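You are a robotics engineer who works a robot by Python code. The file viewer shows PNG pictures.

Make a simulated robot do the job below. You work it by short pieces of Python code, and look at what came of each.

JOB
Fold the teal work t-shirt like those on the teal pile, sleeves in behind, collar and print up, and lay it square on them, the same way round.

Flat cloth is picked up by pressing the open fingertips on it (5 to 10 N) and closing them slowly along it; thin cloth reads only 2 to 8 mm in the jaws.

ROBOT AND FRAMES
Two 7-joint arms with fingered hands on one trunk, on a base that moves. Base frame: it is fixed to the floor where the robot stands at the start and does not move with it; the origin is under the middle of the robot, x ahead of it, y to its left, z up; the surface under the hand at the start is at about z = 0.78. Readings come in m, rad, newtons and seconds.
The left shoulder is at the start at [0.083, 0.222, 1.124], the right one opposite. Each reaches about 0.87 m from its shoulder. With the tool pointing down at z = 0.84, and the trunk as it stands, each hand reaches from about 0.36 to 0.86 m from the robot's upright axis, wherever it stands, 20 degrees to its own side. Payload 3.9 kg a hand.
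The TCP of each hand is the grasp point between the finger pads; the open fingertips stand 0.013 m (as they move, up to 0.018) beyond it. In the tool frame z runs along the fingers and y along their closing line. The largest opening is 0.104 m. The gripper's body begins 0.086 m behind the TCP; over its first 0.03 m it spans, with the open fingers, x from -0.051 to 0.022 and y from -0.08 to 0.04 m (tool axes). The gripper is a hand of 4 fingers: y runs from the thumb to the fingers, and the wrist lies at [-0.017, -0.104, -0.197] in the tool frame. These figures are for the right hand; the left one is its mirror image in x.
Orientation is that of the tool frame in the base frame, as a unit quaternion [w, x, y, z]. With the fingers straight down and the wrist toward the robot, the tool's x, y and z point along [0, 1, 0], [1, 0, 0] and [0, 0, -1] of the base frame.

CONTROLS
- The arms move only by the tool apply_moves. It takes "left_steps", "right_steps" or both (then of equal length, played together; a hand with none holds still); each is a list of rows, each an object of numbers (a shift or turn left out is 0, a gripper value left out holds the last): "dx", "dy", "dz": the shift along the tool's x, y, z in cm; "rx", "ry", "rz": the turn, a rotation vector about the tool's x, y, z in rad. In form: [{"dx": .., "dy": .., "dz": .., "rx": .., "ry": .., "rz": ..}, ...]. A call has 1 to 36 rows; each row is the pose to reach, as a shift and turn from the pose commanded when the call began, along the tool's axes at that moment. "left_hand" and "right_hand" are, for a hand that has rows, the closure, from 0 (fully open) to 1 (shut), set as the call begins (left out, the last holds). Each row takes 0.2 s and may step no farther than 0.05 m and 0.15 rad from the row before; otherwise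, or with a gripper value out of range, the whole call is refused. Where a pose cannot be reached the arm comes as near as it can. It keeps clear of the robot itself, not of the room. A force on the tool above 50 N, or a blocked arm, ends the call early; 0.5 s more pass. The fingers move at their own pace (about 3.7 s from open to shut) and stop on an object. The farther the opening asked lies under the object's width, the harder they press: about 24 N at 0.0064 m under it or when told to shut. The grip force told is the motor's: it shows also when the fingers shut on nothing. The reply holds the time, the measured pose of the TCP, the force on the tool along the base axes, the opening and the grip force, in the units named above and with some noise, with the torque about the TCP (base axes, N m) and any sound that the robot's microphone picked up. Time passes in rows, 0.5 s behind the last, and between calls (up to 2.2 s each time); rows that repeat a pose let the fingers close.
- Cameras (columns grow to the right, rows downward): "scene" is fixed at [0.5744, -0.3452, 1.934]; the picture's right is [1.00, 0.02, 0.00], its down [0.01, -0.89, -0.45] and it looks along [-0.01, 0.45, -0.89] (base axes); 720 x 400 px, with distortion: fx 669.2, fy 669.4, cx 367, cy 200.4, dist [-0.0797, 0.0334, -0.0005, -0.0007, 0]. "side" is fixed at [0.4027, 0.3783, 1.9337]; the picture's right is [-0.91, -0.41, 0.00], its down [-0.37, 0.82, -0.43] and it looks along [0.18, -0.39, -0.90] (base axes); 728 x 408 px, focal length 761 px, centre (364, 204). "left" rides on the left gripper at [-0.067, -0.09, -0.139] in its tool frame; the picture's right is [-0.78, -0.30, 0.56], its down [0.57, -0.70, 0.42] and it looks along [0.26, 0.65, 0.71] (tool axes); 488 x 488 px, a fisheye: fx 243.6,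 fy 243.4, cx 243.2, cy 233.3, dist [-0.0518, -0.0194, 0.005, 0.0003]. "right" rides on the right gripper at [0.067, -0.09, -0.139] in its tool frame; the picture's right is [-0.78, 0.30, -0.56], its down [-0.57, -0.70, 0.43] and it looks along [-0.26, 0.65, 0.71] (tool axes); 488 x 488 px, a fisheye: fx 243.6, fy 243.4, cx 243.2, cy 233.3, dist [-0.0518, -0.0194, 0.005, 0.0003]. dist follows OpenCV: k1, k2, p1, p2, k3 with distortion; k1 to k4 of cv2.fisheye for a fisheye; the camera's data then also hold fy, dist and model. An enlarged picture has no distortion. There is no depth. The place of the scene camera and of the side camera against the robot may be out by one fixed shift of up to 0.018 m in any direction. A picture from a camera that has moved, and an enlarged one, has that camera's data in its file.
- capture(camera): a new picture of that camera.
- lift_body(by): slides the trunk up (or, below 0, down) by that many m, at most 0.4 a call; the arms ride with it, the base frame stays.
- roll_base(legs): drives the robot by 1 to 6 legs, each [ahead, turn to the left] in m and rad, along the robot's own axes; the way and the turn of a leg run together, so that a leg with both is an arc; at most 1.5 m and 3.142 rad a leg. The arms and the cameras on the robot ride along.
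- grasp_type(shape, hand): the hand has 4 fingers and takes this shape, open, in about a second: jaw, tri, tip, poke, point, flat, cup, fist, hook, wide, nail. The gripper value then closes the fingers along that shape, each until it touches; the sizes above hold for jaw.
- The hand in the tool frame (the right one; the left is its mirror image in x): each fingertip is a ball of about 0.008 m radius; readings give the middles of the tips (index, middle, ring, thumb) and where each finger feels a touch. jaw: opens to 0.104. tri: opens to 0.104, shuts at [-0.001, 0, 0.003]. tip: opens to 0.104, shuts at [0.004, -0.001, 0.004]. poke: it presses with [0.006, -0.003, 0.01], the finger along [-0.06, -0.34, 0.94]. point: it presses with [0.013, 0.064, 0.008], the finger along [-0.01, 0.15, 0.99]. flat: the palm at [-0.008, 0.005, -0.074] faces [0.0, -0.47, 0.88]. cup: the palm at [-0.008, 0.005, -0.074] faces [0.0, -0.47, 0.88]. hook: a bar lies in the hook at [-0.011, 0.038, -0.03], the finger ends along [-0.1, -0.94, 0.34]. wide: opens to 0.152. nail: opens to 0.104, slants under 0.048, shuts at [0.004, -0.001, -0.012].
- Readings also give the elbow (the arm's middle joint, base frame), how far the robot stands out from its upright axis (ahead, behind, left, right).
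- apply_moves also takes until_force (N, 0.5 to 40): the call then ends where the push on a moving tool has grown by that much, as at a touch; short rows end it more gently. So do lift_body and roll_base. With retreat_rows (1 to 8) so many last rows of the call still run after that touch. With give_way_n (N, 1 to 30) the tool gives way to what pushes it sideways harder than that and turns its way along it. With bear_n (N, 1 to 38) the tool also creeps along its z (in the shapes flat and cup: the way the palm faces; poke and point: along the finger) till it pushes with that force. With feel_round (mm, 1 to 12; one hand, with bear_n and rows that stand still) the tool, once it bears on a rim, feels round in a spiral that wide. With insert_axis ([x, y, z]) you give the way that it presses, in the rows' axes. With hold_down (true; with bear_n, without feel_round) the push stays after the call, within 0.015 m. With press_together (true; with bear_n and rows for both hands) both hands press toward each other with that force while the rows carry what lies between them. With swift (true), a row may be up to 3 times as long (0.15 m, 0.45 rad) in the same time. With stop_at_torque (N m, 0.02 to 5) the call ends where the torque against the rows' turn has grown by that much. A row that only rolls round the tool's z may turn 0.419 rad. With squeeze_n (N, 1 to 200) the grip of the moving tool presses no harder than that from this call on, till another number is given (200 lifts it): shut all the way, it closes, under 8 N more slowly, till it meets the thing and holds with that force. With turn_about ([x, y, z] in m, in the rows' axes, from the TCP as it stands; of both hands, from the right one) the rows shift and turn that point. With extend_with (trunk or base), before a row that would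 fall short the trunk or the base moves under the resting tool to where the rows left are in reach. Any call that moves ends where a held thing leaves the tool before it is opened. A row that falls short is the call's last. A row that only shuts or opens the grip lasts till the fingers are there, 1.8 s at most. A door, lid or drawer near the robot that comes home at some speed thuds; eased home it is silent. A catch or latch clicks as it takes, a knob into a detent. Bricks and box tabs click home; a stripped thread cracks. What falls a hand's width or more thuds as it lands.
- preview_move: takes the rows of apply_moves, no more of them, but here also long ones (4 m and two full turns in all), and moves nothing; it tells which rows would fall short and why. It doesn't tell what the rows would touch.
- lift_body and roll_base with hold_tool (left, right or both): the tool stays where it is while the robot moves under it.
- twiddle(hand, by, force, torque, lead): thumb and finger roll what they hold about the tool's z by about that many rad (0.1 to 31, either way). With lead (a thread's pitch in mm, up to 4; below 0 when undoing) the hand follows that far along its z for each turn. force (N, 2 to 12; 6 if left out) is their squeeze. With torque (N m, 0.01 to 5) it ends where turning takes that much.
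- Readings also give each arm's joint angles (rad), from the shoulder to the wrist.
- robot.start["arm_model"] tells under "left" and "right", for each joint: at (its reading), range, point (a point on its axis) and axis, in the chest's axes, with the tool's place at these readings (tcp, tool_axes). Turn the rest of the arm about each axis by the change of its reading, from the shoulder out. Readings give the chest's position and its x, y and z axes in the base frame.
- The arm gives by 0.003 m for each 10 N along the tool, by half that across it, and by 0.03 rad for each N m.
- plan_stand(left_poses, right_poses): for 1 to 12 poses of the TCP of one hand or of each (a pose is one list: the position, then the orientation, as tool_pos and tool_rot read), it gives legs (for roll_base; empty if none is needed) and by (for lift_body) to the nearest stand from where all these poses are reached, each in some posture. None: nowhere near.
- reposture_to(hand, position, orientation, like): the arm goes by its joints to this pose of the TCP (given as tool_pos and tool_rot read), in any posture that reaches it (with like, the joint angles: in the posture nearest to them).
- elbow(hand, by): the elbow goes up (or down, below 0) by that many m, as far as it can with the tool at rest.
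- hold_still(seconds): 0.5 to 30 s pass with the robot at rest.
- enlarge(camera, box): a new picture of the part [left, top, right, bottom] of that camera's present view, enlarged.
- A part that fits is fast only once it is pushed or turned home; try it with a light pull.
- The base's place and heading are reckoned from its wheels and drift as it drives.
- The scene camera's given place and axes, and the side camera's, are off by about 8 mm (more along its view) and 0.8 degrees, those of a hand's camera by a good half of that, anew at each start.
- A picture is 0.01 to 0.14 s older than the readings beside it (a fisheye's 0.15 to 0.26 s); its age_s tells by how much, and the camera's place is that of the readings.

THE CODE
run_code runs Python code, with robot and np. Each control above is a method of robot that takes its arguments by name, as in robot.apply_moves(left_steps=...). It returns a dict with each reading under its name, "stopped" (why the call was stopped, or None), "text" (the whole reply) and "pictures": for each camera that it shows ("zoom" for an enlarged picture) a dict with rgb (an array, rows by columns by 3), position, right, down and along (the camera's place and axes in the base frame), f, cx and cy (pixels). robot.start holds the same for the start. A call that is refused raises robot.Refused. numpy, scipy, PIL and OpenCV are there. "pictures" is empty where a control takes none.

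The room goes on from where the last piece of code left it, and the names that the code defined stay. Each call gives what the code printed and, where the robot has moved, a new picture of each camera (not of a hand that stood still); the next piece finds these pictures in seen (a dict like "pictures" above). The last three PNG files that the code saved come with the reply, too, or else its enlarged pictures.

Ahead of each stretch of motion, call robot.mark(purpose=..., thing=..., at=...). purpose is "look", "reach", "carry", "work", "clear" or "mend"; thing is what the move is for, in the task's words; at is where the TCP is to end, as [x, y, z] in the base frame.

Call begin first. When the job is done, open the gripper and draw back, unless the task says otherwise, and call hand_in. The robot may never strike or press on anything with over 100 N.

Request:
begin()

```text
The code runs in /workdir/runs/start0.
time: 0.0
left_tool_pos: [0.5097, 0.2543, 1.0953]
left_tool_rot: [0.003, 0.709, 0.705, 0.001]
left_ft_force: [0.0, 0.0, 0.0]
left_moment: [0.0, 0.0, 0.0]
left_width: 0.1035
left_grip_force: 0.1
left_shape: jaw
left_fingertips: [[-0.0117, 0.0593, 0.0029], [0.0113, 0.0593, 0.0046], [0.0351, 0.0599, 0.0002], [0.0001, -0.0596, 0.001]]
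left_joint angles: [0.665, 1.339, -0.12, 2.302, 1.271, -1.67, 0.915]
left_elbow: [0.1991, 0.487, 1.102]
right_tool_pos: [0.5599, -0.174, 1.0371]
right_tool_rot: [0.002, 0.707, 0.708, 0.004]
right_ft_force: [0.0, 0.0, 0.0]
right_moment: [0.0, 0.0, 0.0]
right_width: 0.1037
right_grip_force: 0.0
right_shape: jaw
right_fingertips: [[0.0119, 0.0587, 0.0032], [-0.0105, 0.0595, 0.0046], [-0.0345, 0.0593, 0.0004], [-0.0002, -0.0596, 0.0004]]
right_joint angles: [1.002, 1.196, -0.517, 1.885, -2.005, 1.539, -2.381]
right_elbow: [0.2629, -0.451, 1.1149]
trunk travel left (down, up): [-0.573, 0.367]
robot x, y, heading: [-0.0012, 0.0001, 0.001]
stands out: [0.64, 0.24, 0.56, 0.53]
chest position: [0.0, -0.0, 1.1197]
chest axes: [[1.0, 0.0, -0.0002], [0.0, 1.0, 0.0], [0.0002, 0.0, 1.0]]
at 0 s; pictures: scene, right, left, side
```

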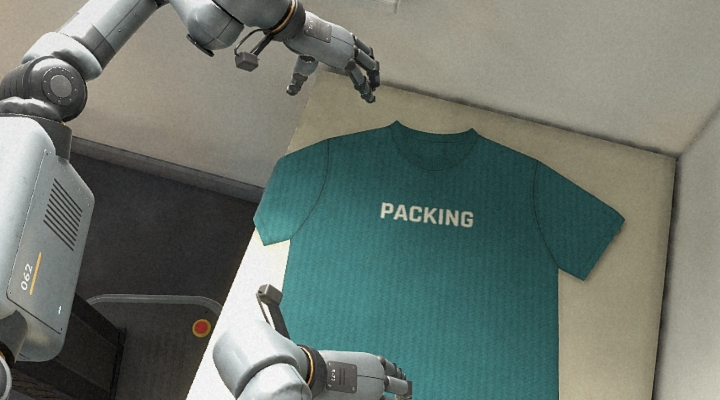

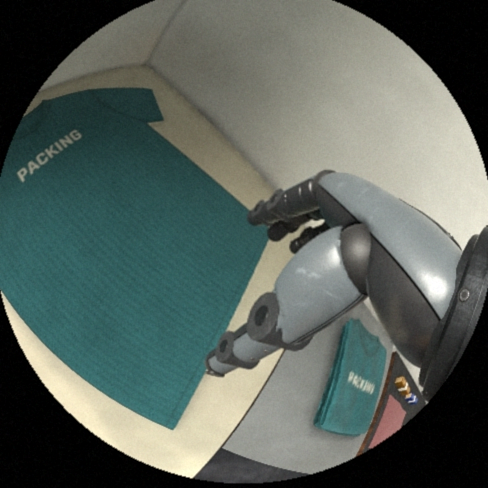

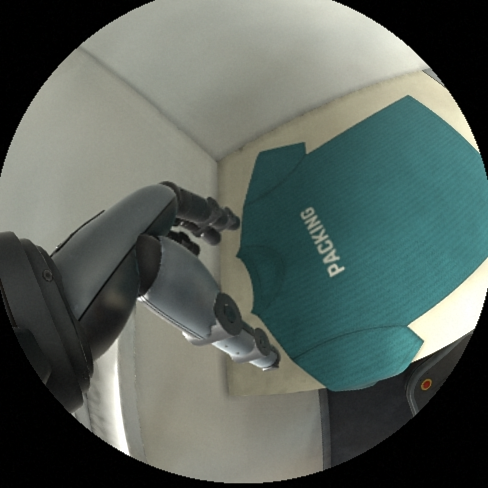

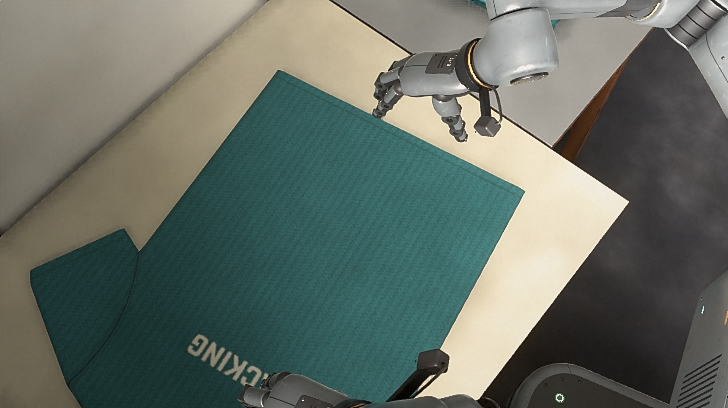

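```python
from PIL import Image
import cv2, os, json
print(os.getcwd())
st=robot.start
print(st.keys())
for k,p in st['pictures'].items():
    print(k,{a:(b if a!='rgb' else b.shape) for a,b in p.items()})
    im=Image.fromarray(p['rgb']); im.resize((im.width*2,im.height*2),Image.LANCZOS).save(f's0_{k}.png')
print(st['arm_model'])
print([m for m in dir(robot) if not m.startswith('_')])
```

```text
/workdir/runs/start0
dict_keys(['stopped', 'text', 'time', 'left_tool_pos', 'left_tool_rot', 'left_ft_force', 'left_moment', 'left_width', 'left_grip_force', 'left_shape', 'left_fingertips', 'left_joint angles', 'left_elbow', 'right_tool_pos', 'right_tool_rot', 'right_ft_force', 'right_moment', 'right_width', 'right_grip_force', 'right_shape', 'right_fingertips', 'right_joint angles', 'right_elbow', 'trunk travel left (down, up)', 'robot x, y, heading', 'stands out', 'chest position', 'chest axes', 'pictures', 'arm_model'])
scene {'position': array([ 0.5744, -0.3452,  1.934 ]), 'right': array([0.9999, 0.0157, 0.    ]), 'down': array([ 0.014 , -0.8911, -0.4536]), 'along': array([-0.0071,  0.4536, -0.8912]), 'f': 669.2, 'cx': 367.0, 'cy': 200.4, 'fy': 669.4, 'dist': array([-0.0797,  0.0334, -0.0005, -0.0007,  0.    ]), 'model': 'radial', 'age_s': 0.125, 'rgb': (400, 720, 3)}
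right {'position': array([ 0.468 , -0.1071,  1.176 ]), 'right': array([ 0.2921, -0.7765,  0.5585]), 'down': array([-0.696 , -0.573 , -0.4326]), 'along': array([ 0.6559, -0.2624, -0.7078]), 'f': 243.6, 'cx': 243.2, 'cy': 233.3, 'fy': 243.4, 'dist': array([-0.0518, -0.0194,  0.005 ,  0.0003]), 'model': 'fisheye', 'age_s': 0.165, 'rgb': (488, 488, 3)}
left {'position': array([0.4189, 0.1879, 1.2346]), 'right': array([-0.2972, -0.7767, -0.5553]), 'down': array([-0.6962,  0.5743, -0.4308]), 'along': array([ 0.6535,  0.2585, -0.7114]), 'f': 243.6, 'cx': 243.2, 'cy': 233.3, 'fy': 243.4, 'dist': array([-0.0518, -0.0194,  0.005 ,  0.0003]), 'model': 'fisheye', 'age_s': 0.218, 'rgb': (488, 488, 3)}
side {'position': array([0.4027, 0.3783, 1.9337]), 'right': array([-0.9123, -0.4094,  0.    ]), 'down': array([-0.3694,  0.8231, -0.4313]), 'along': array([ 0.1766, -0.3935, -0.9022]), 'f': 761.3, 'cx': 364.0, 'cy': 204.0, 'age_s': 0.127, 'rgb': (408, 728, 3)}
{'left': {'at': [0.66567, 1.33779, -0.1206, 2.30261, 1.27025, -1.67011, 0.9149], 'range': [[-1.15192, 2.96706], [-0.40143, 2.56563], [-2.56563, 2.56563], [0.03491, 2.51327], [-2.86234, 2.86234], [-2.00713, 2.00713], [-3.00197, 3.00197]], 'point': [[0.0698, 0.1535, 0.0001], [0.0825, 0.2217, 0.0043], [0.1097, 0.3034, -0.0068], [0.1984, 0.4874, -0.0179], [0.2679, 0.4179, 0.0381], [0.4039, 0.2725, 0.1717], [0.4372, 0.2721, 0.1279]], 'axis': [[0.0001, -0.9553, -0.2955], [0.7864, -0.1825, 0.5902], [-0.3138, -0.9409, 0.1271], [0.4337, -0.2612, -0.8624], [-0.4188, 0.789, -0.4495], [-0.6337, -0.6085, -0.4777], [-0.6057, 0.0063, 0.7957]], 'slides': [False, False, False, False, False, False, False], 'tcp': [0.5092, 0.2544, -0.0243], 'tool_axes': [[0.0051, 1.0, -0.004], [1.0, -0.0051, 0.0049], [0.0049, -0.004, -1.0]]}, 'right': {'at': [1.00199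, 1.1952, -0.51679, 1.88443, -2.00556, 1.53973, -2.38098], 'range': [[-1.15192, 2.96706], [-0.40143, 2.56563], [-2.56563, 2.56563], [0.03491, 2.51327], [-2.86234, 2.86234], [-2.00713, 2.00713], [-3.00197, 3.00197]], 'point': [[0.0698, -0.1536, 0.0001], [0.0871, -0.2203, 0.0091], [0.1328, -0.2936, 0.0012], [0.2631, -0.4512, -0.005], [0.3499, -0.3959, 0.0418], [0.4533, -0.1916, 0.113], [0.4868, -0.1914, 0.0694]], 'axis': [[-0.0001, -0.9553, 0.2955], [-0.5385, -0.249, -0.805], [0.5269, -0.845, -0.0911], [-0.3057, -0.2884, 0.9074], [0.5918, 0.689, 0.4183], [-0.5477, 0.7245, -0.4184], [0.6095, 0.003, -0.7928]], 'slides': [False, False, False, False, False, False, False], 'tcp': [0.5596, -0.1741, -0.0825], 'tool_axes': [[-0.0017, 1.0, 0.0024], [1.0, 0.0017, 0.0096], [0.0096, 0.0025, -1.0]]}}
['Refused', 'start']
at 0 s; pictures: s0_right.png, s0_left.png, s0_side.png
```

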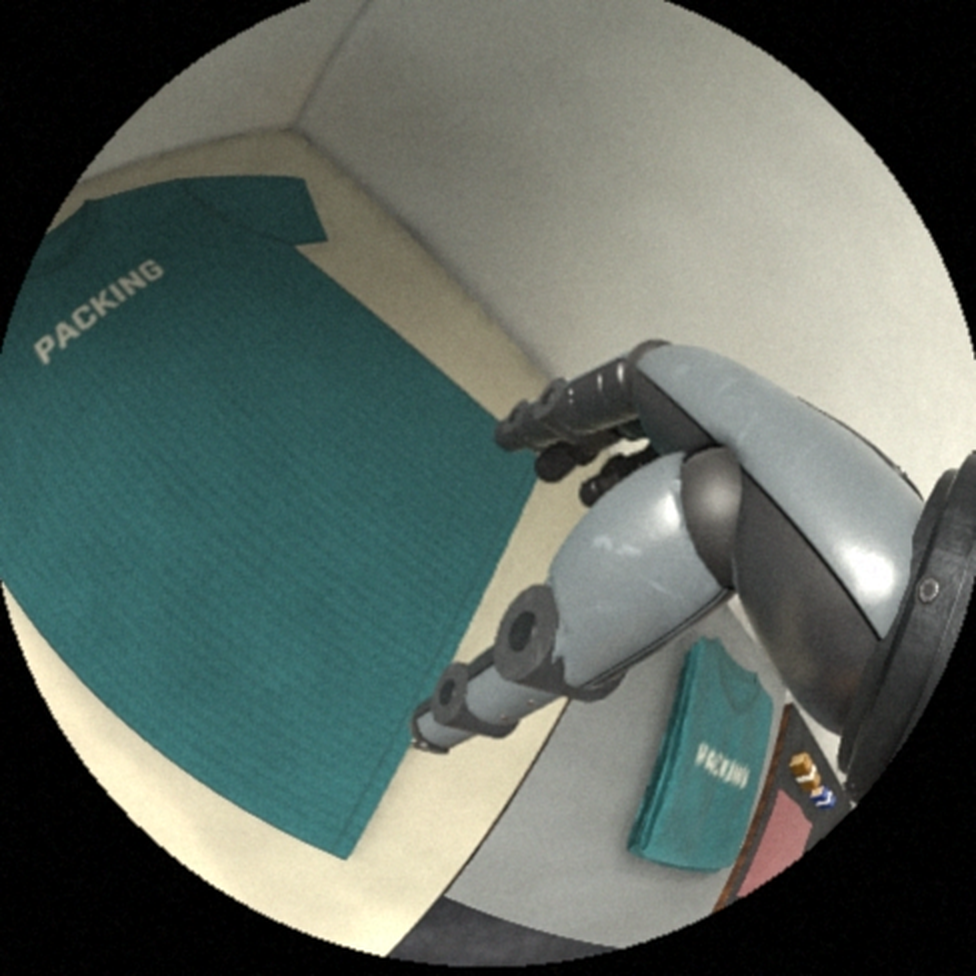

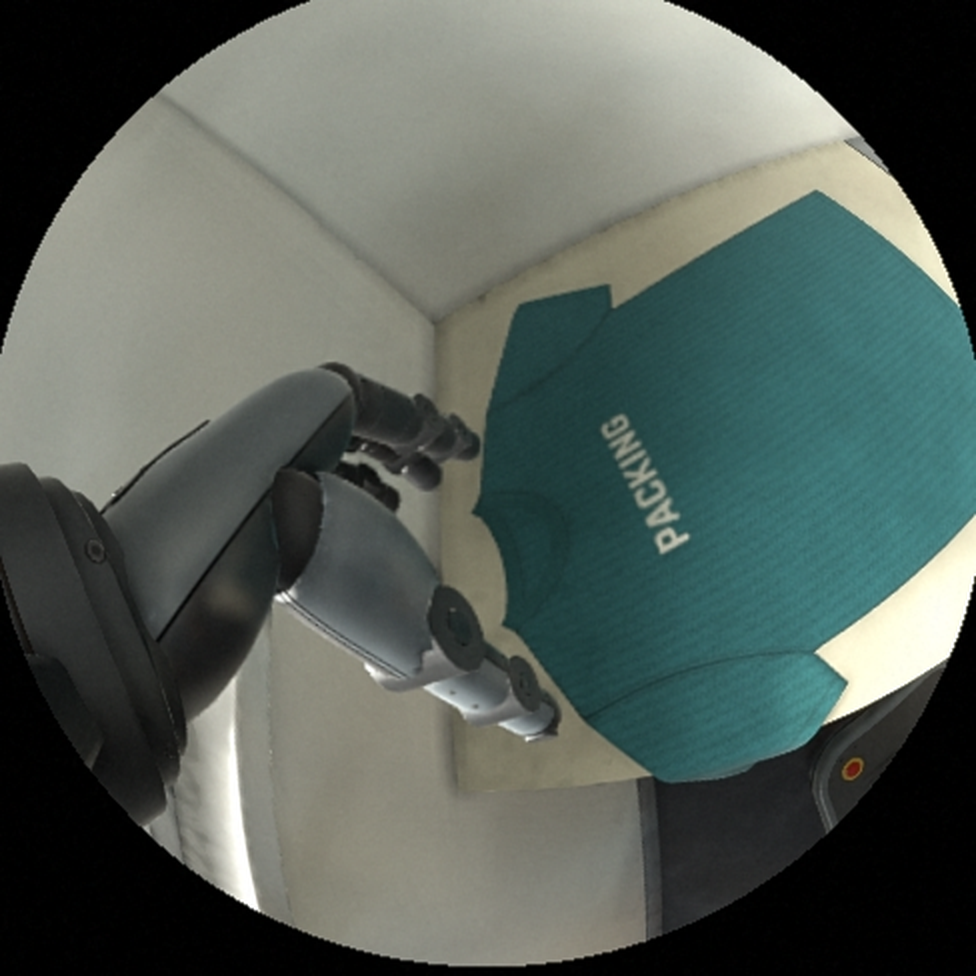

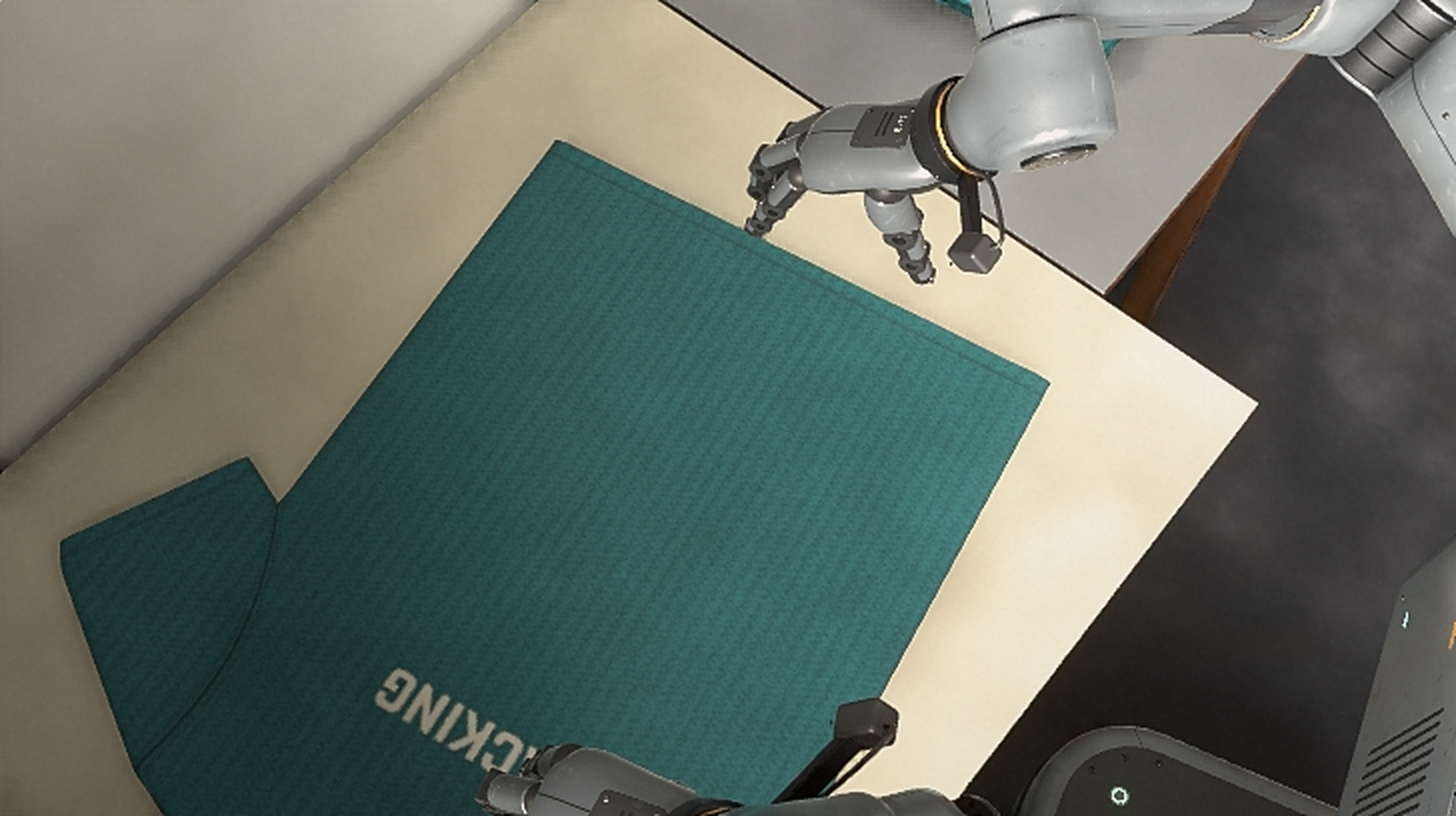

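```python
from scipy.spatial.transform import Rotation as Rot
from PIL import ImageDraw
def proj(p,P):
    P=np.asarray(P,float); sh=P.shape[:-1]; P=P.reshape(-1,3)
    d=P-np.asarray(p['position'])
    X=d@np.asarray(p['right']);Y=d@np.asarray(p['down']);Z=d@np.asarray(p['along'])
    fx=p['f'];fy=p.get('fy',fx); m=p.get('model')
    if m=='fisheye':
        r=np.hypot(X,Y); th=np.arctan2(r,Z); k=p['dist']
        td=th*(1+k[0]*th**2+k[1]*th**4+k[2]*th**6+k[3]*th**8)
        u=X/np.maximum(r,1e-9)*td; v=Y/np.maximum(r,1e-9)*td
        bad=th>1.35
    else:
        bad=Z<=0.01
        x=X/np.where(bad,1,Z);y=Y/np.where(bad,1,Z)
        if m=='radial':
            k1,k2,p1,p2,k3=p['dist']; r2=x*x+y*y; c=1+k1*r2+k2*r2**2+k3*r2**3
            u=x*c+2*p1*x*y+p2*(r2+2*x*x); v=y*c+p1*(r2+2*y*y)+2*p2*x*y
        else: u,v=x,y
    o=np.stack([u*fx+p['cx'],v*fy+p['cy']],-1); o[bad]=-1e4
    return o.reshape(sh+(2,))
def ray(p,uv):
    uv=np.asarray(uv,float).reshape(-1,1,2)
    K=np.array([[p['f'],0,p['cx']],[0,p.get('fy',p['f']),p['cy']],[0,0,1]])
    m=p.get('model')
    if m=='fisheye':
        a=(uv[:,0,0]-K[0,2])/K[0,0]; b=(uv[:,0,1]-K[1,2])/K[1,1]; td=np.hypot(a,b); th=td.copy(); k=p['dist']
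        for i in range(30): th=td/(1+k[0]*th**2+k[1]*th**4+k[2]*th**6+k[3]*th**8)
        s=np.sin(th)/np.maximum(td,1e-9); D=np.stack([a*s,b*s,np.cos(th)],-1)
    else:
        n=cv2.undistortPoints(uv,K,np.array(p['dist']) if m=='radial' else None)[:,0]
        D=np.c_[n,np.ones(len(n))]
    W=D@np.array([p['right'],p['down'],p['along']]); return W/np.linalg.norm(W,axis=1,keepdims=True)
def hit(p,uv,z=0.78):
    W=ray(p,uv); o=np.asarray(p['position']); return o+W*((z-o[2])/W[:,2])[:,None]
def tri(obs):
    A=np.zeros((3,3));b=np.zeros(3)
    for p,uv in obs:
        d=ray(p,uv)[0];M=np.eye(3)-np.outer(d,d);A+=M;b+=M@np.asarray(p['position'])
    X=np.linalg.solve(A,b)
    return X,[float(np.linalg.norm(np.cross(X-p['position'],ray(p,uv)[0]))) for p,uv in obs]
def ortho(p,z=0.78,xr=(0.1,1.25),yr=(-1.0,0.7),res=0.0015,grid=0.1,name=None):
    # picture: up = +x, left = +y
    xs=np.arange(xr[1],xr[0],-res); ys=np.arange(yr[1],yr[0],-res)
    X,Y=np.meshgrid(xs,ys,indexing='ij'); uv=proj(p,np.stack([X,Y,np.full_like(X,z)],-1)).astype(np.float32)
    im=cv2.remap(p['rgb'],uv[...,0],uv[...,1],cv2.INTER_CUBIC)
    I=Image.fromarray(im)
    if grid:
        d=ImageDraw.Draw(I,'RGBA')
        for x in np.arange(np.ceil(xr[0]/grid)*grid,xr[1],grid):
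            r=(xr[1]-x)/res; d.line([(0,r),(I.width,r)],fill=(255,255,0,70)); d.text((2,r),f'{x:.2f}',fill=(255,0,0,255))
        for y in np.arange(np.ceil(yr[0]/grid)*grid,yr[1],grid):
            c=(yr[1]-y)/res; d.line([(c,0),(c,I.height)],fill=(255,255,0,70)); d.text((c+2,2),f'{y:.2f}',fill=(255,0,0,255))
    if name: I.save(name)
    return I
S0=st['pictures']
for k in ['scene','side','right']: ortho(S0[k],name=f'o_{k}.png')
```

```text
at 0 s; pictures: o_scene.png, o_side.png, o_right.png
```

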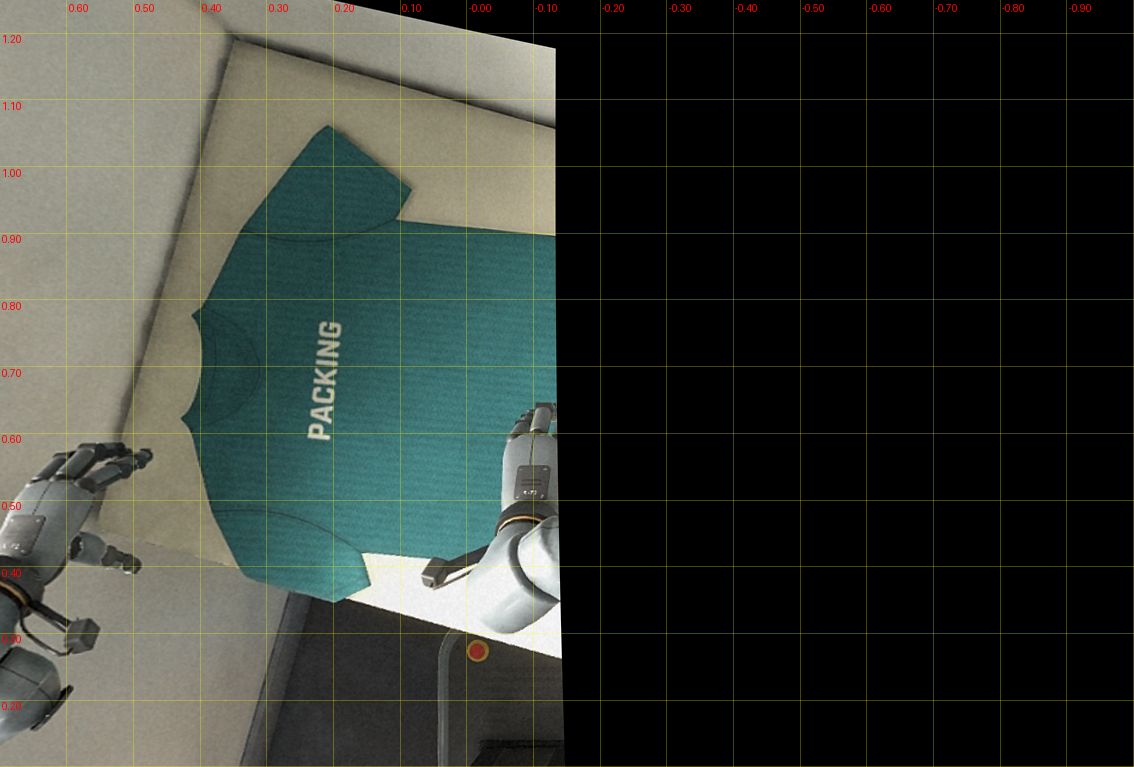

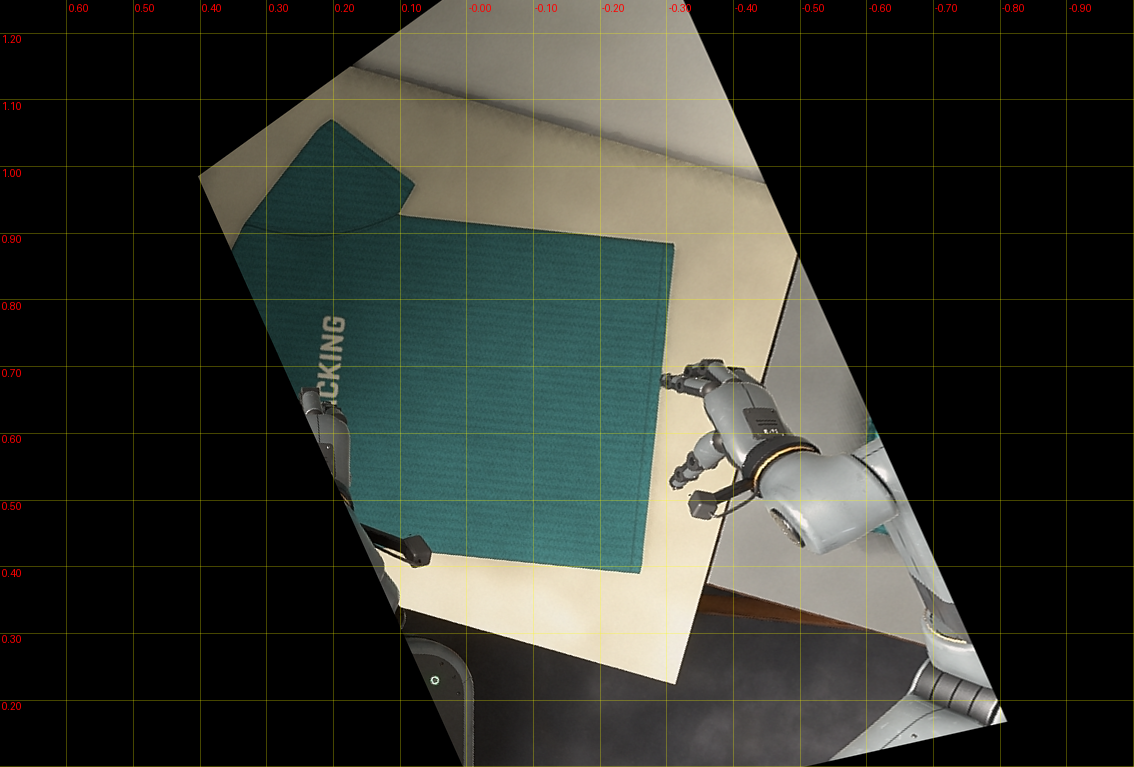

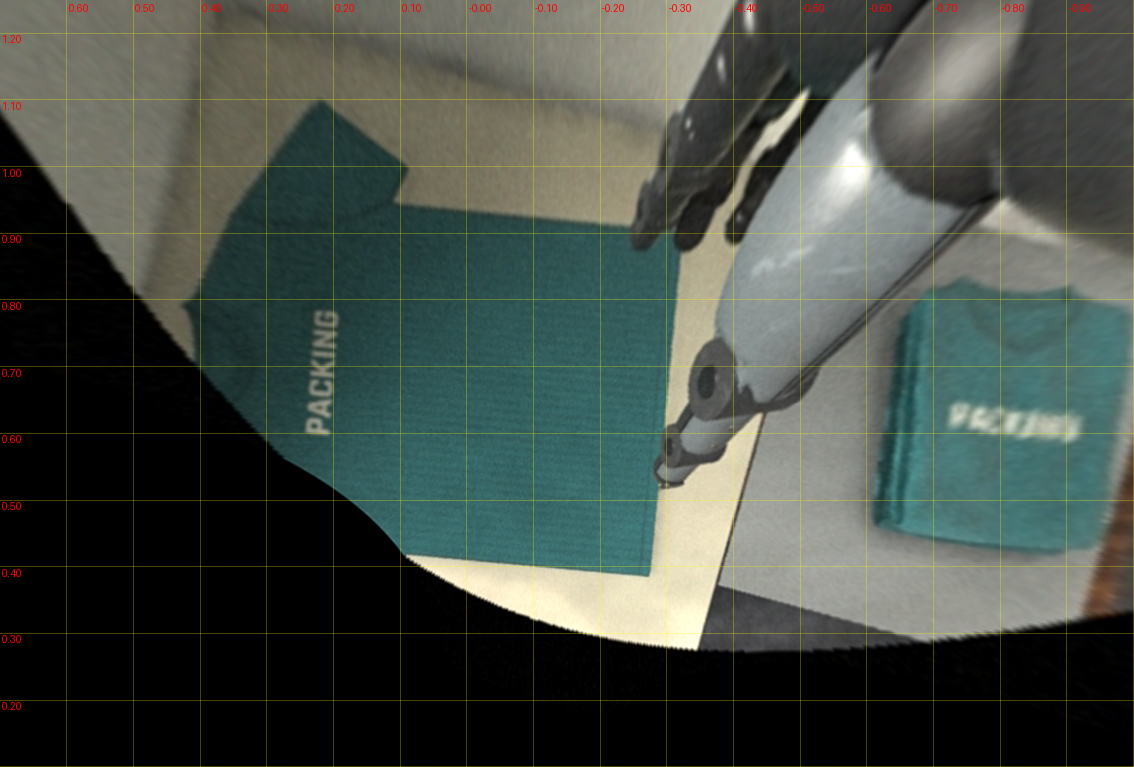

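```python
z=robot.enlarge(camera='right',box=[290,300,430,470])
Z0=z['pictures']['zoom']; print({a:(b if a!='rgb' else b.shape) for a,b in Z0.items()})
z=robot.enlarge(camera='side',box=[400,0,700,170])
Z1=z['pictures']['zoom']
z=robot.enlarge(camera='scene',box=[240,100,640,400])
Z2=z['pictures']['zoom']
```

```text
{'position': array([ 0.468 , -0.1071,  1.176 ]), 'right': array([ 0.2921, -0.7765,  0.5585]), 'down': array([-0.696 , -0.573 , -0.4326]), 'along': array([ 0.6559, -0.2624, -0.7078]), 'f': 251.1, 'cx': -50.6, 'cy': -50.6, 'age_s': 0.165, 'rgb': (488, 488, 3)}
at 0 s; pictures: 002_zoom.png, 003_zoom.png, 004_zoom.png
```

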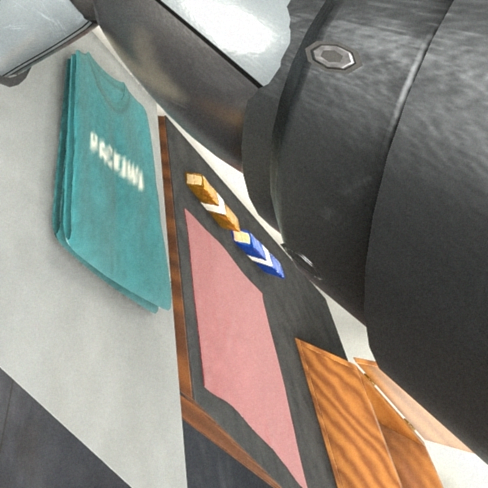

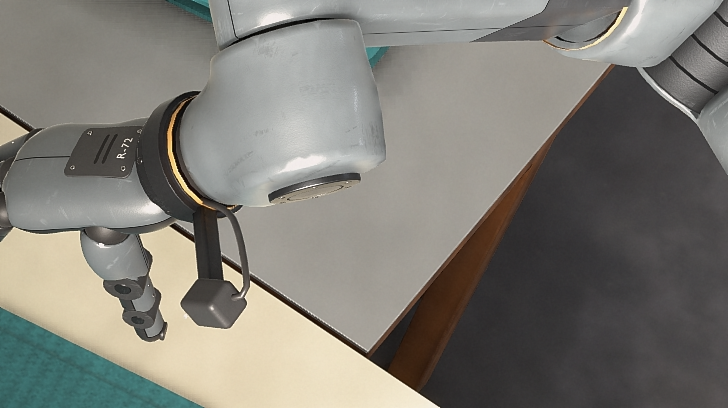

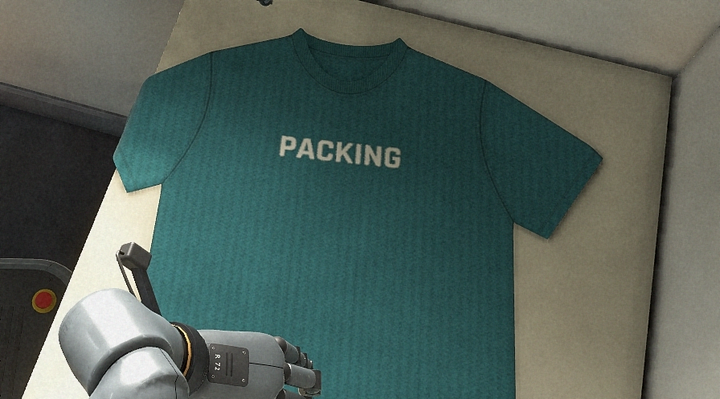

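```python
z=robot.enlarge(camera='right',box=[308,312,400,445])
Z3=z['pictures']['zoom']
Image.fromarray(Z3['rgb']).resize((976,976),Image.LANCZOS).save('a.png')
ortho(Z3,z=0.80,xr=(0.25,0.95),yr=(-1.1,-0.45),res=0.0008,grid=0.05,name='b.png')
ortho(S0['left'],name='c.png',yr=(-0.7,0.7))
```

```text
at 0 s; pictures: a.png, b.png, c.png
```

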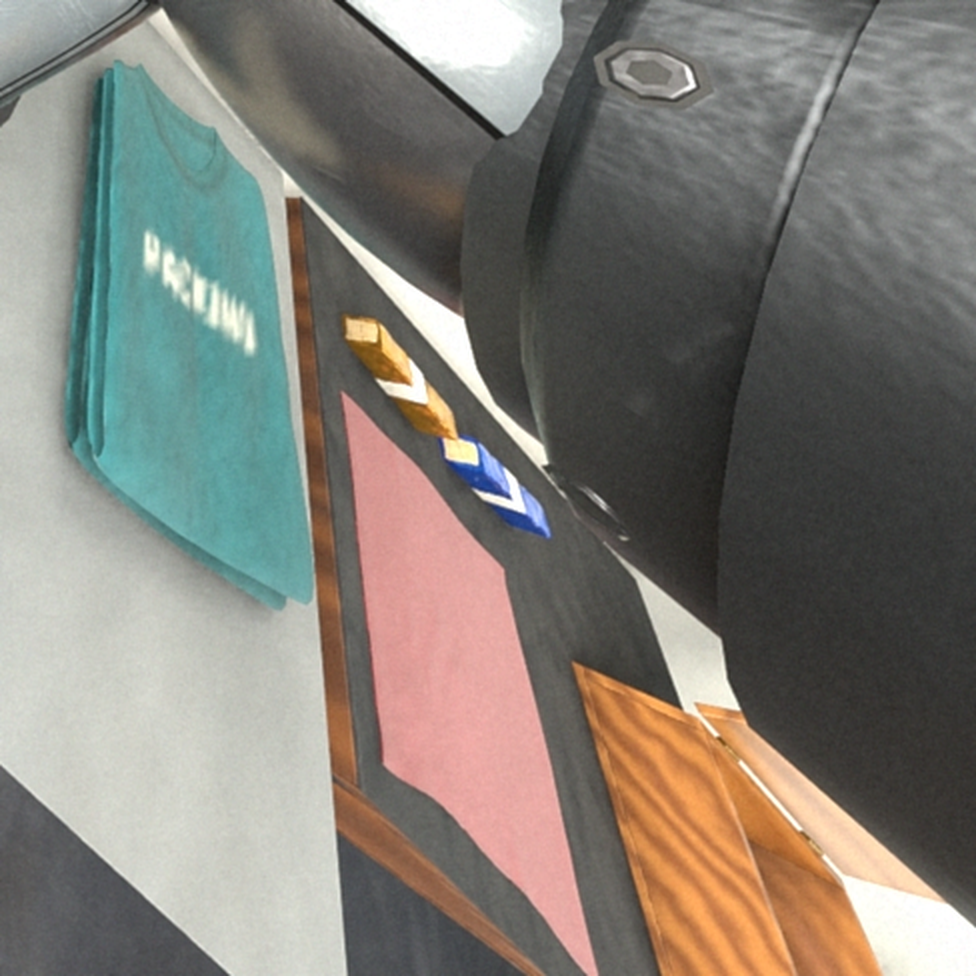

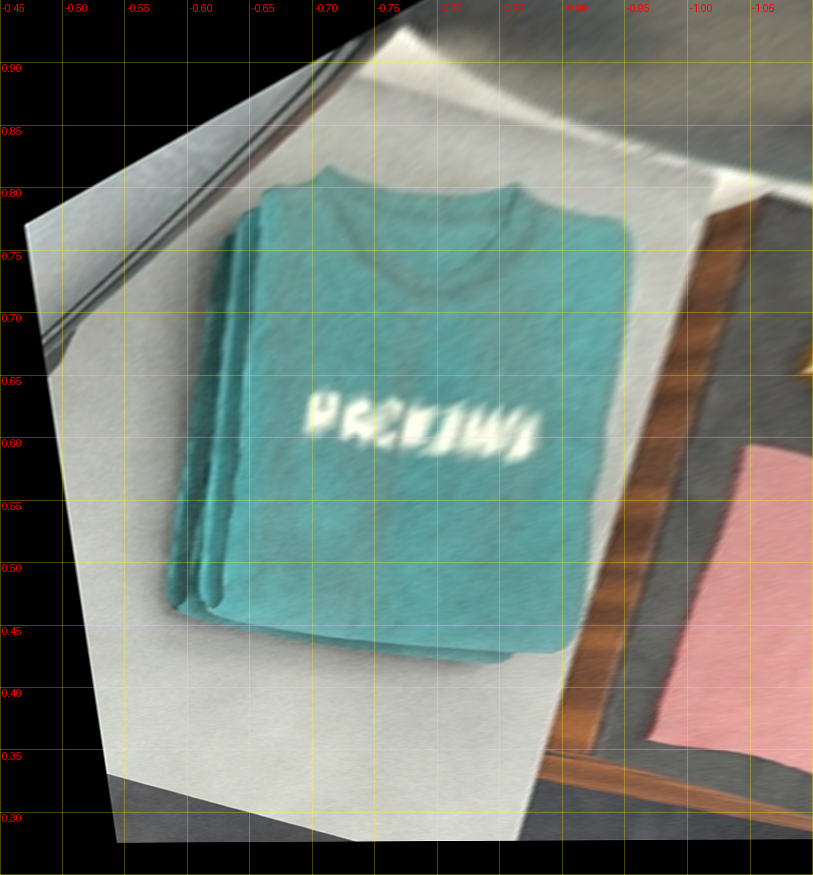

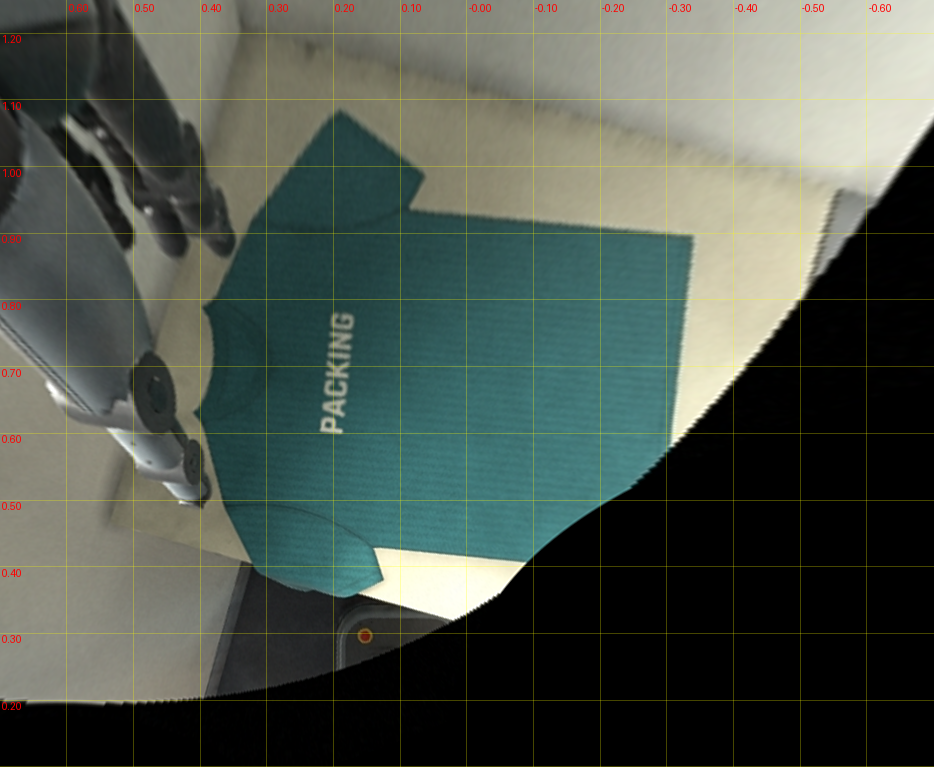

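```python
print('estop',tri([(S0['scene'],(201,327)),(S0['left'],(426.5,384.5))]))
za=robot.enlarge(camera='scene',box=[235,130,355,260])['pictures']['zoom']
zb=robot.enlarge(camera='left',box=[280,300,450,420])['pictures']['zoom']
zc=robot.enlarge(camera='side',box=[440,250,728,408])['pictures']['zoom']
```

```text
estop (array([0.16201883, 0.11646647, 0.31840984]), [0.007511904696596052, 0.007511904696596099])
at 0 s; pictures: 006_zoom.png, 007_zoom.png, 008_zoom.png
```

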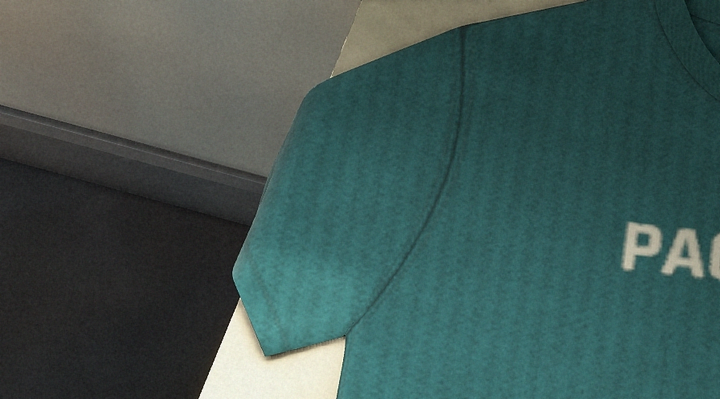

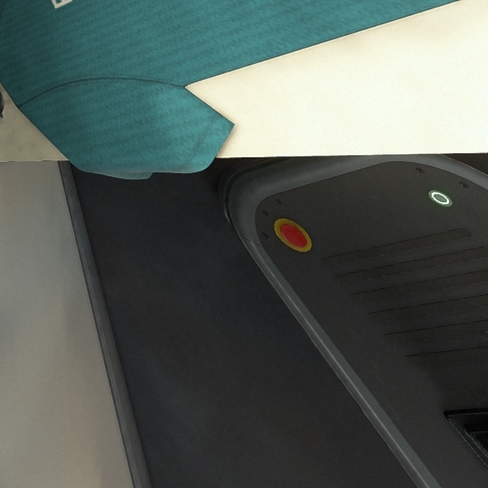

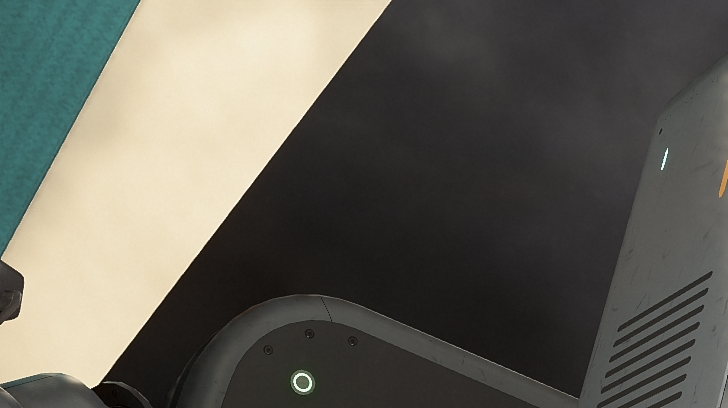

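```python
A=np.array(ortho(S0['scene'],z=0.32,xr=(-0.4,0.5),yr=(-0.7,0.7),res=0.002))
B=np.array(ortho(S0['side'],z=0.32,xr=(-0.4,0.5),yr=(-0.7,0.7),res=0.002))
Image.fromarray(np.clip(np.vstack([A,B])*1.6,0,255).astype(np.uint8)).save('a.png')
ortho(Z2,xr=(0.3,1.15),yr=(-0.1,0.55),res=0.0008,grid=0.05,name='b.png')
AM=st['arm_model']
def fk(side,q):
    m=AM[side]; R=np.eye(3); t=np.zeros(3); pts=[]; axs=[]
    for i in range(7):
        p=R@np.array(m['point'][i])+t; a=R@np.array(m['axis'][i]); a/=np.linalg.norm(a)
        pts.append(p); axs.append(a)
        Q=Rot.from_rotvec(a*(q[i]-m['at'][i])).as_matrix()
        R=Q@R; t=Q@(t-p)+p
    T=np.array(m['tool_axes']).T
    return R@np.array(m['tcp'])+t, R@T, np.array(pts), np.array(axs)
def Rq(q): return Rot.from_quat([q[1],q[2],q[3],q[0]]).as_matrix()
def qR(R):
    x,y,z,w=Rot.from_matrix(R).as_quat(); return [float(w),float(x),float(y),float(z)]
print(fk('left',AM['left']['at'])[1],Rq(st['left_tool_rot']))
R0=np.array([[0,1,0],[1,0,0],[0,0,-1.]])
def ori(yaw,tilt=0,roll=0):
    # yaw about z (deg); tilt>0: fingers point ahead (toward the finger side); roll about the closing line
    return Rot.from_euler('z',yaw,degrees=True).as_matrix()@Rot.from_euler('y',-tilt,degrees=True).as_matrix()@Rot.from_euler('x',roll,degrees=True).as_matrix()@R0
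print(ori(0,30))
```

```text
[[ 0.0051  1.      0.0049]
 [ 1.     -0.0051 -0.004 ]
 [-0.004   0.0049 -1.    ]] [[ 0.00566561  0.99996799  0.0056496 ]
 [ 0.99997999 -0.0056496  -0.00284481]
 [-0.0028128   0.00566561 -0.99997999]]
[[ 0.         0.8660254  0.5      ]
 [ 1.         0.         0.       ]
 [ 0.         0.5       -0.8660254]]
at 0 s; pictures: a.png, b.png
```

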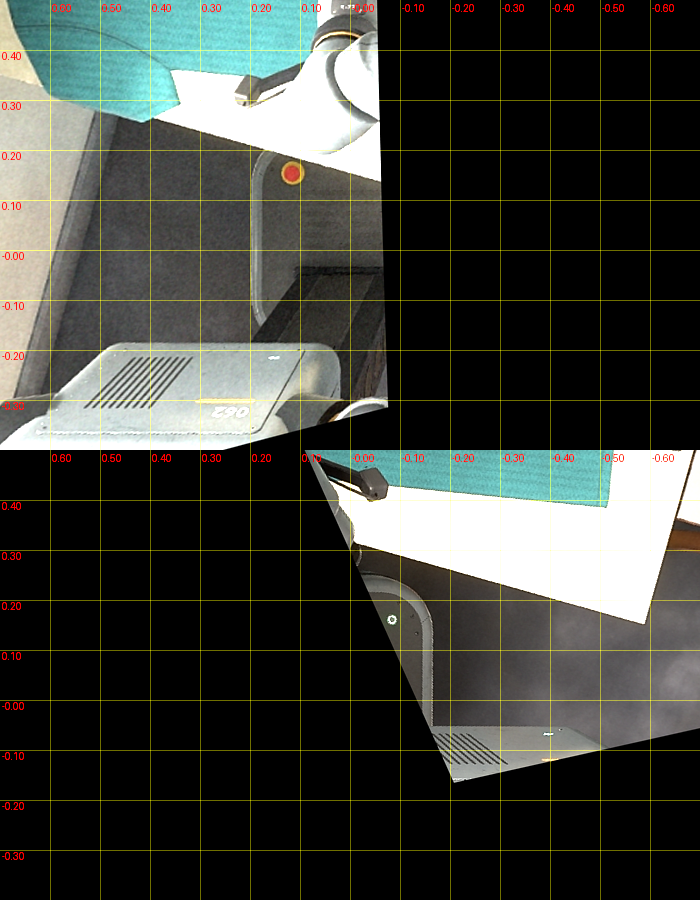

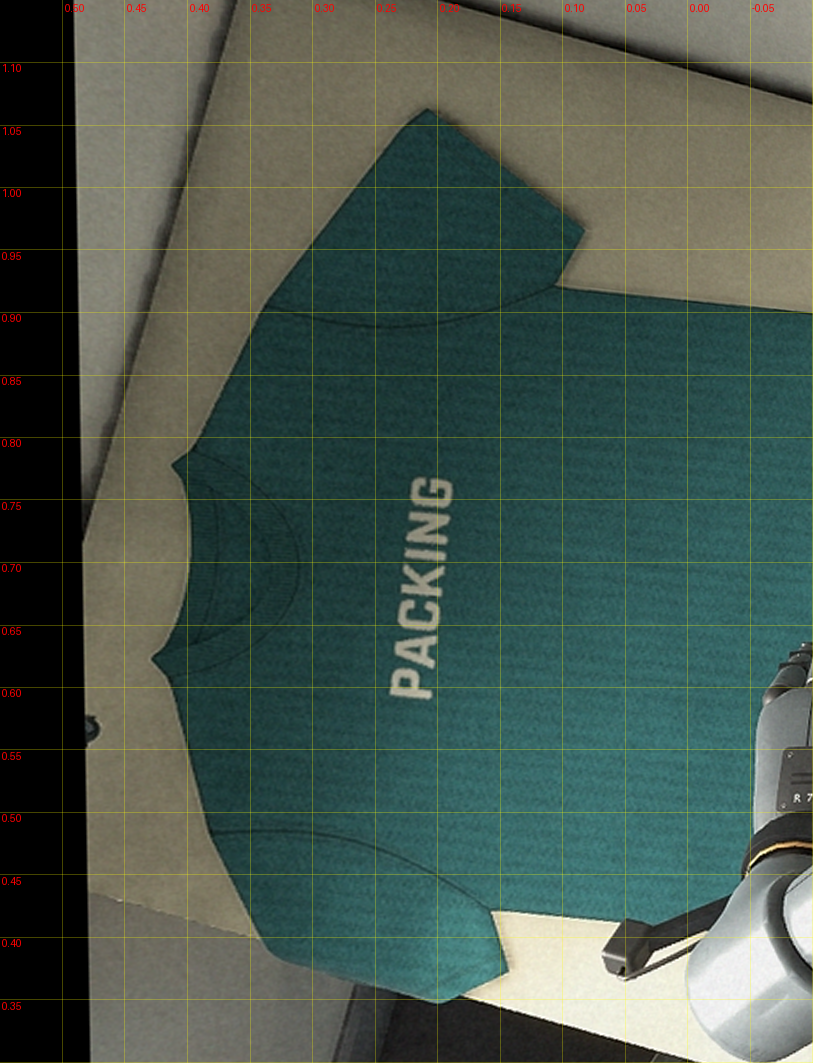

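```python
def tips(r,side):
    return np.array(r[side+'_tool_pos'])+np.array(r[side+'_fingertips'])@Rq(r[side+'_tool_rot']).T
def show(p,pts,name,scale=1):
    I=Image.fromarray(p['rgb']); I=I.resize((I.width*scale,I.height*scale),Image.LANCZOS); d=ImageDraw.Draw(I)
    for u,v in proj(p,pts):
        u=(u+.5)*scale-.5;v=(v+.5)*scale-.5
        d.line([(u-5,v),(u+5,v)],fill=(255,0,0)); d.line([(u,v-5),(u,v+5)],fill=(255,0,0))
    I.save(name)
T=np.vstack([tips(st,'left'),tips(st,'right')])
zd=robot.enlarge(camera='scene',box=[260,40,404,120])['pictures']['zoom']
ze=robot.enlarge(camera='side',box=[350,60,500,150])['pictures']['zoom']
show(zd,T,'a.png');show(ze,T,'b.png')
print(proj(zd,T[:4]),proj(ze,T[4:]))
```

```text
[[545.5413466  334.21753522]
 [547.00519237 276.44446594]
 [550.3662024  206.08432996]
 [162.50787058 293.66135668]] [[166.23917475 208.79052893]
 [192.51645277 154.73494321]
 [224.02417771  88.619454  ]
 [540.83592885 309.80484881]]
at 0 s; pictures: a.png, b.png
```

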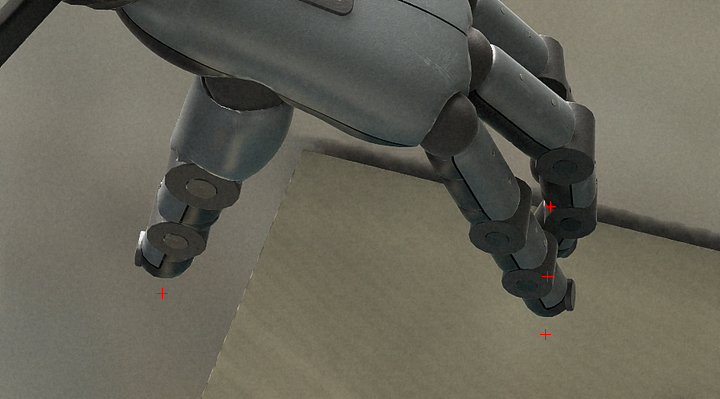

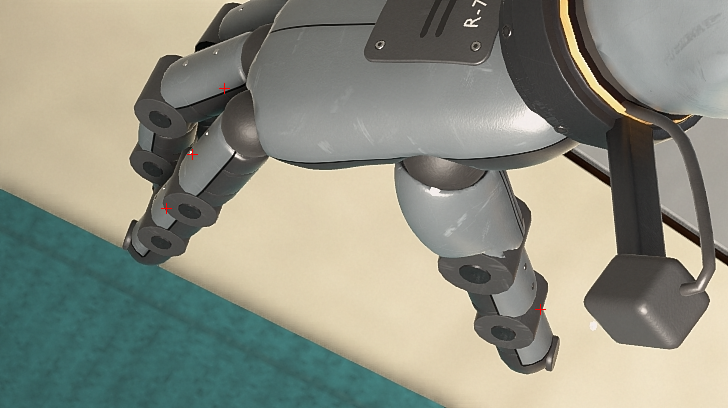

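```python
from scipy.optimize import least_squares
def o2p(p,col,row,z=0.78,x1=1.25,y1=0.7,res=0.0015):
    return proj(p,[x1-row*res,y1-col*res,z])
O={'scene':dict(fc=(191,315),nc=(181,418),fs=(240,232),ns=(213,512),ft=(328,125),fl=(412,189),fu=(396,219),nu=(361,552),nl=(371,585)),
   'side':dict(ft=(332,119),fl=(415,184),fu=(399,214),fh=(674,244),nh=(640,573),tc=(675,684)),
   'right':dict(ft=(321,99),fl=(408,168),fu=(394,202),nh=(650,576),fc=(183,305)),
   'left':dict(ft=(340,109),fl=(425,175),fu=(408,210),fh=(693,237),nu=(373,547),nl=(384,579),nc=(194,412),fc=(203,307))}
OBS=[(c,n,S0[c],o2p(S0[c],*uv)) for c in O for n,uv in O[c].items()]
names=sorted({n for _,n,_,_ in OBS})
FIX=[('scene',zd,T[0],(547,293)),('scene',zd,T[3],(166,252)),('side',ze,T[4],(150,240)),('side',ze,T[7],(524,348))]
def adj(p,c6):
    # c6: turn about the camera's own axes, shift along them
    B=np.array([p['right'],p['down'],p['along']]).T
    B2=B@Rot.from_rotvec(c6[:3]).as_matrix()
    q=dict(p); q['right'],q['down'],q['along']=B2.T; q['position']=np.asarray(p['position'])+B@c6[3:]
    return q
cams=['scene','side','right','left']
def unpack(x):
    C={c:x[6*i:6*i+6].copy() for i,c in enumerate(cams)}
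    sh=x[24:27]
    for c in cams[:2]:
        B=np.array([S0[c]['right'],S0[c]['down'],S0[c]['along']]); C[c][3:]+=B@sh
    zt=x[27]; P={n:np.array([x[28+2*i],x[29+2*i],zt]) for i,n in enumerate(names)}
    return C,P
def res(x):
    C,P=unpack(x); r=[]
    for c,n,p,uv in OBS: r+=list((proj(adj(p,C[c]),P[n])-uv)/(0.8 if c in cams[:2] else 0.6))
    for c,p,X,uv in FIX: r+=list((proj(adj(p,C[c]),X)-uv)/10)
    for i,c in enumerate(cams):
        s=1 if i<2 else 0.6
        r+=list(x[6*i:6*i+3]/(0.009*s))+list(x[6*i+3:6*i+6]/(np.array([.006,.006,.01])*s))
    r+=list(x[24:27]/0.008)+[(x[27]-0.782)/0.008]
    return np.array(r)
x0=np.r_[np.zeros(27),0.78,np.concatenate([[hit(p,uv)[0,:2] for c,m,p,uv in OBS if m==n][0] for n in names])]
sol=least_squares(res,x0); CAL,P=unpack(sol.x)
print(sol.cost,{c:np.round(v,4) for c,v in CAL.items()})
for n in P: print(n,np.round(P[n],4))
hem=(P['fh']+P['nh'])/2; col=(P['fc']+P['nc'])/2; mid=(P['fu']+P['nu'])/2
eu=(col-hem)/np.linalg.norm(col-hem); ev=np.array([eu[1],-eu[0],0]); print(np.degrees(np.arctan2(ev[1],ev[0])),hem,col)
for n in P: print(n,np.round([(P[n]-hem)@eu,(P[n]-hem)@ev],3))
```

```text
11.089475757378304 {'scene': array([-0.0061,  0.0051, -0.007 , -0.0035,  0.0042,  0.0008]), 'side': array([ 0.006 ,  0.0037, -0.0064,  0.0028, -0.0036,  0.0003]), 'right': array([-0.0083, -0.0015, -0.001 , -0.0012,  0.0036,  0.0077]), 'left': array([-0.0071, -0.0007, -0.0002,  0.0005, -0.0006, -0.0006])}
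fc [0.7767 0.3925 0.7906]
fh [ 0.8798 -0.3195  0.7906]
fl [0.9665 0.0693 0.7906]
fs [0.9006 0.3222 0.7906]
ft [1.0617 0.1931 0.7906]
fu [0.9209 0.0923 0.7906]
nc [0.6242 0.4056 0.7906]
nh [ 0.3885 -0.2712  0.7906]
nl [0.3797 0.1252 0.7906]
ns [0.4861 0.3584 0.7906]
nu [0.4273 0.1413 0.7906]
tc [ 0.2227 -0.3246  0.7906]
-5.457011003735412 [ 0.63412224 -0.29535176  0.79061284] [0.7004587  0.39903932 0.79061284]
fc [0.698 0.077]
fh [-0.001  0.247]
fl [0.395 0.296]
fs [0.64  0.207]
ft [0.527 0.379]
fu [0.413 0.249]
nc [ 0.697 -0.077]
nh [ 0.001 -0.247]
nl [ 0.394 -0.293]
ns [ 0.637 -0.21 ]
nu [ 0.415 -0.247]
tc [-0.068 -0.407]
at 0 s; pictures: none, as the robot has not moved
```

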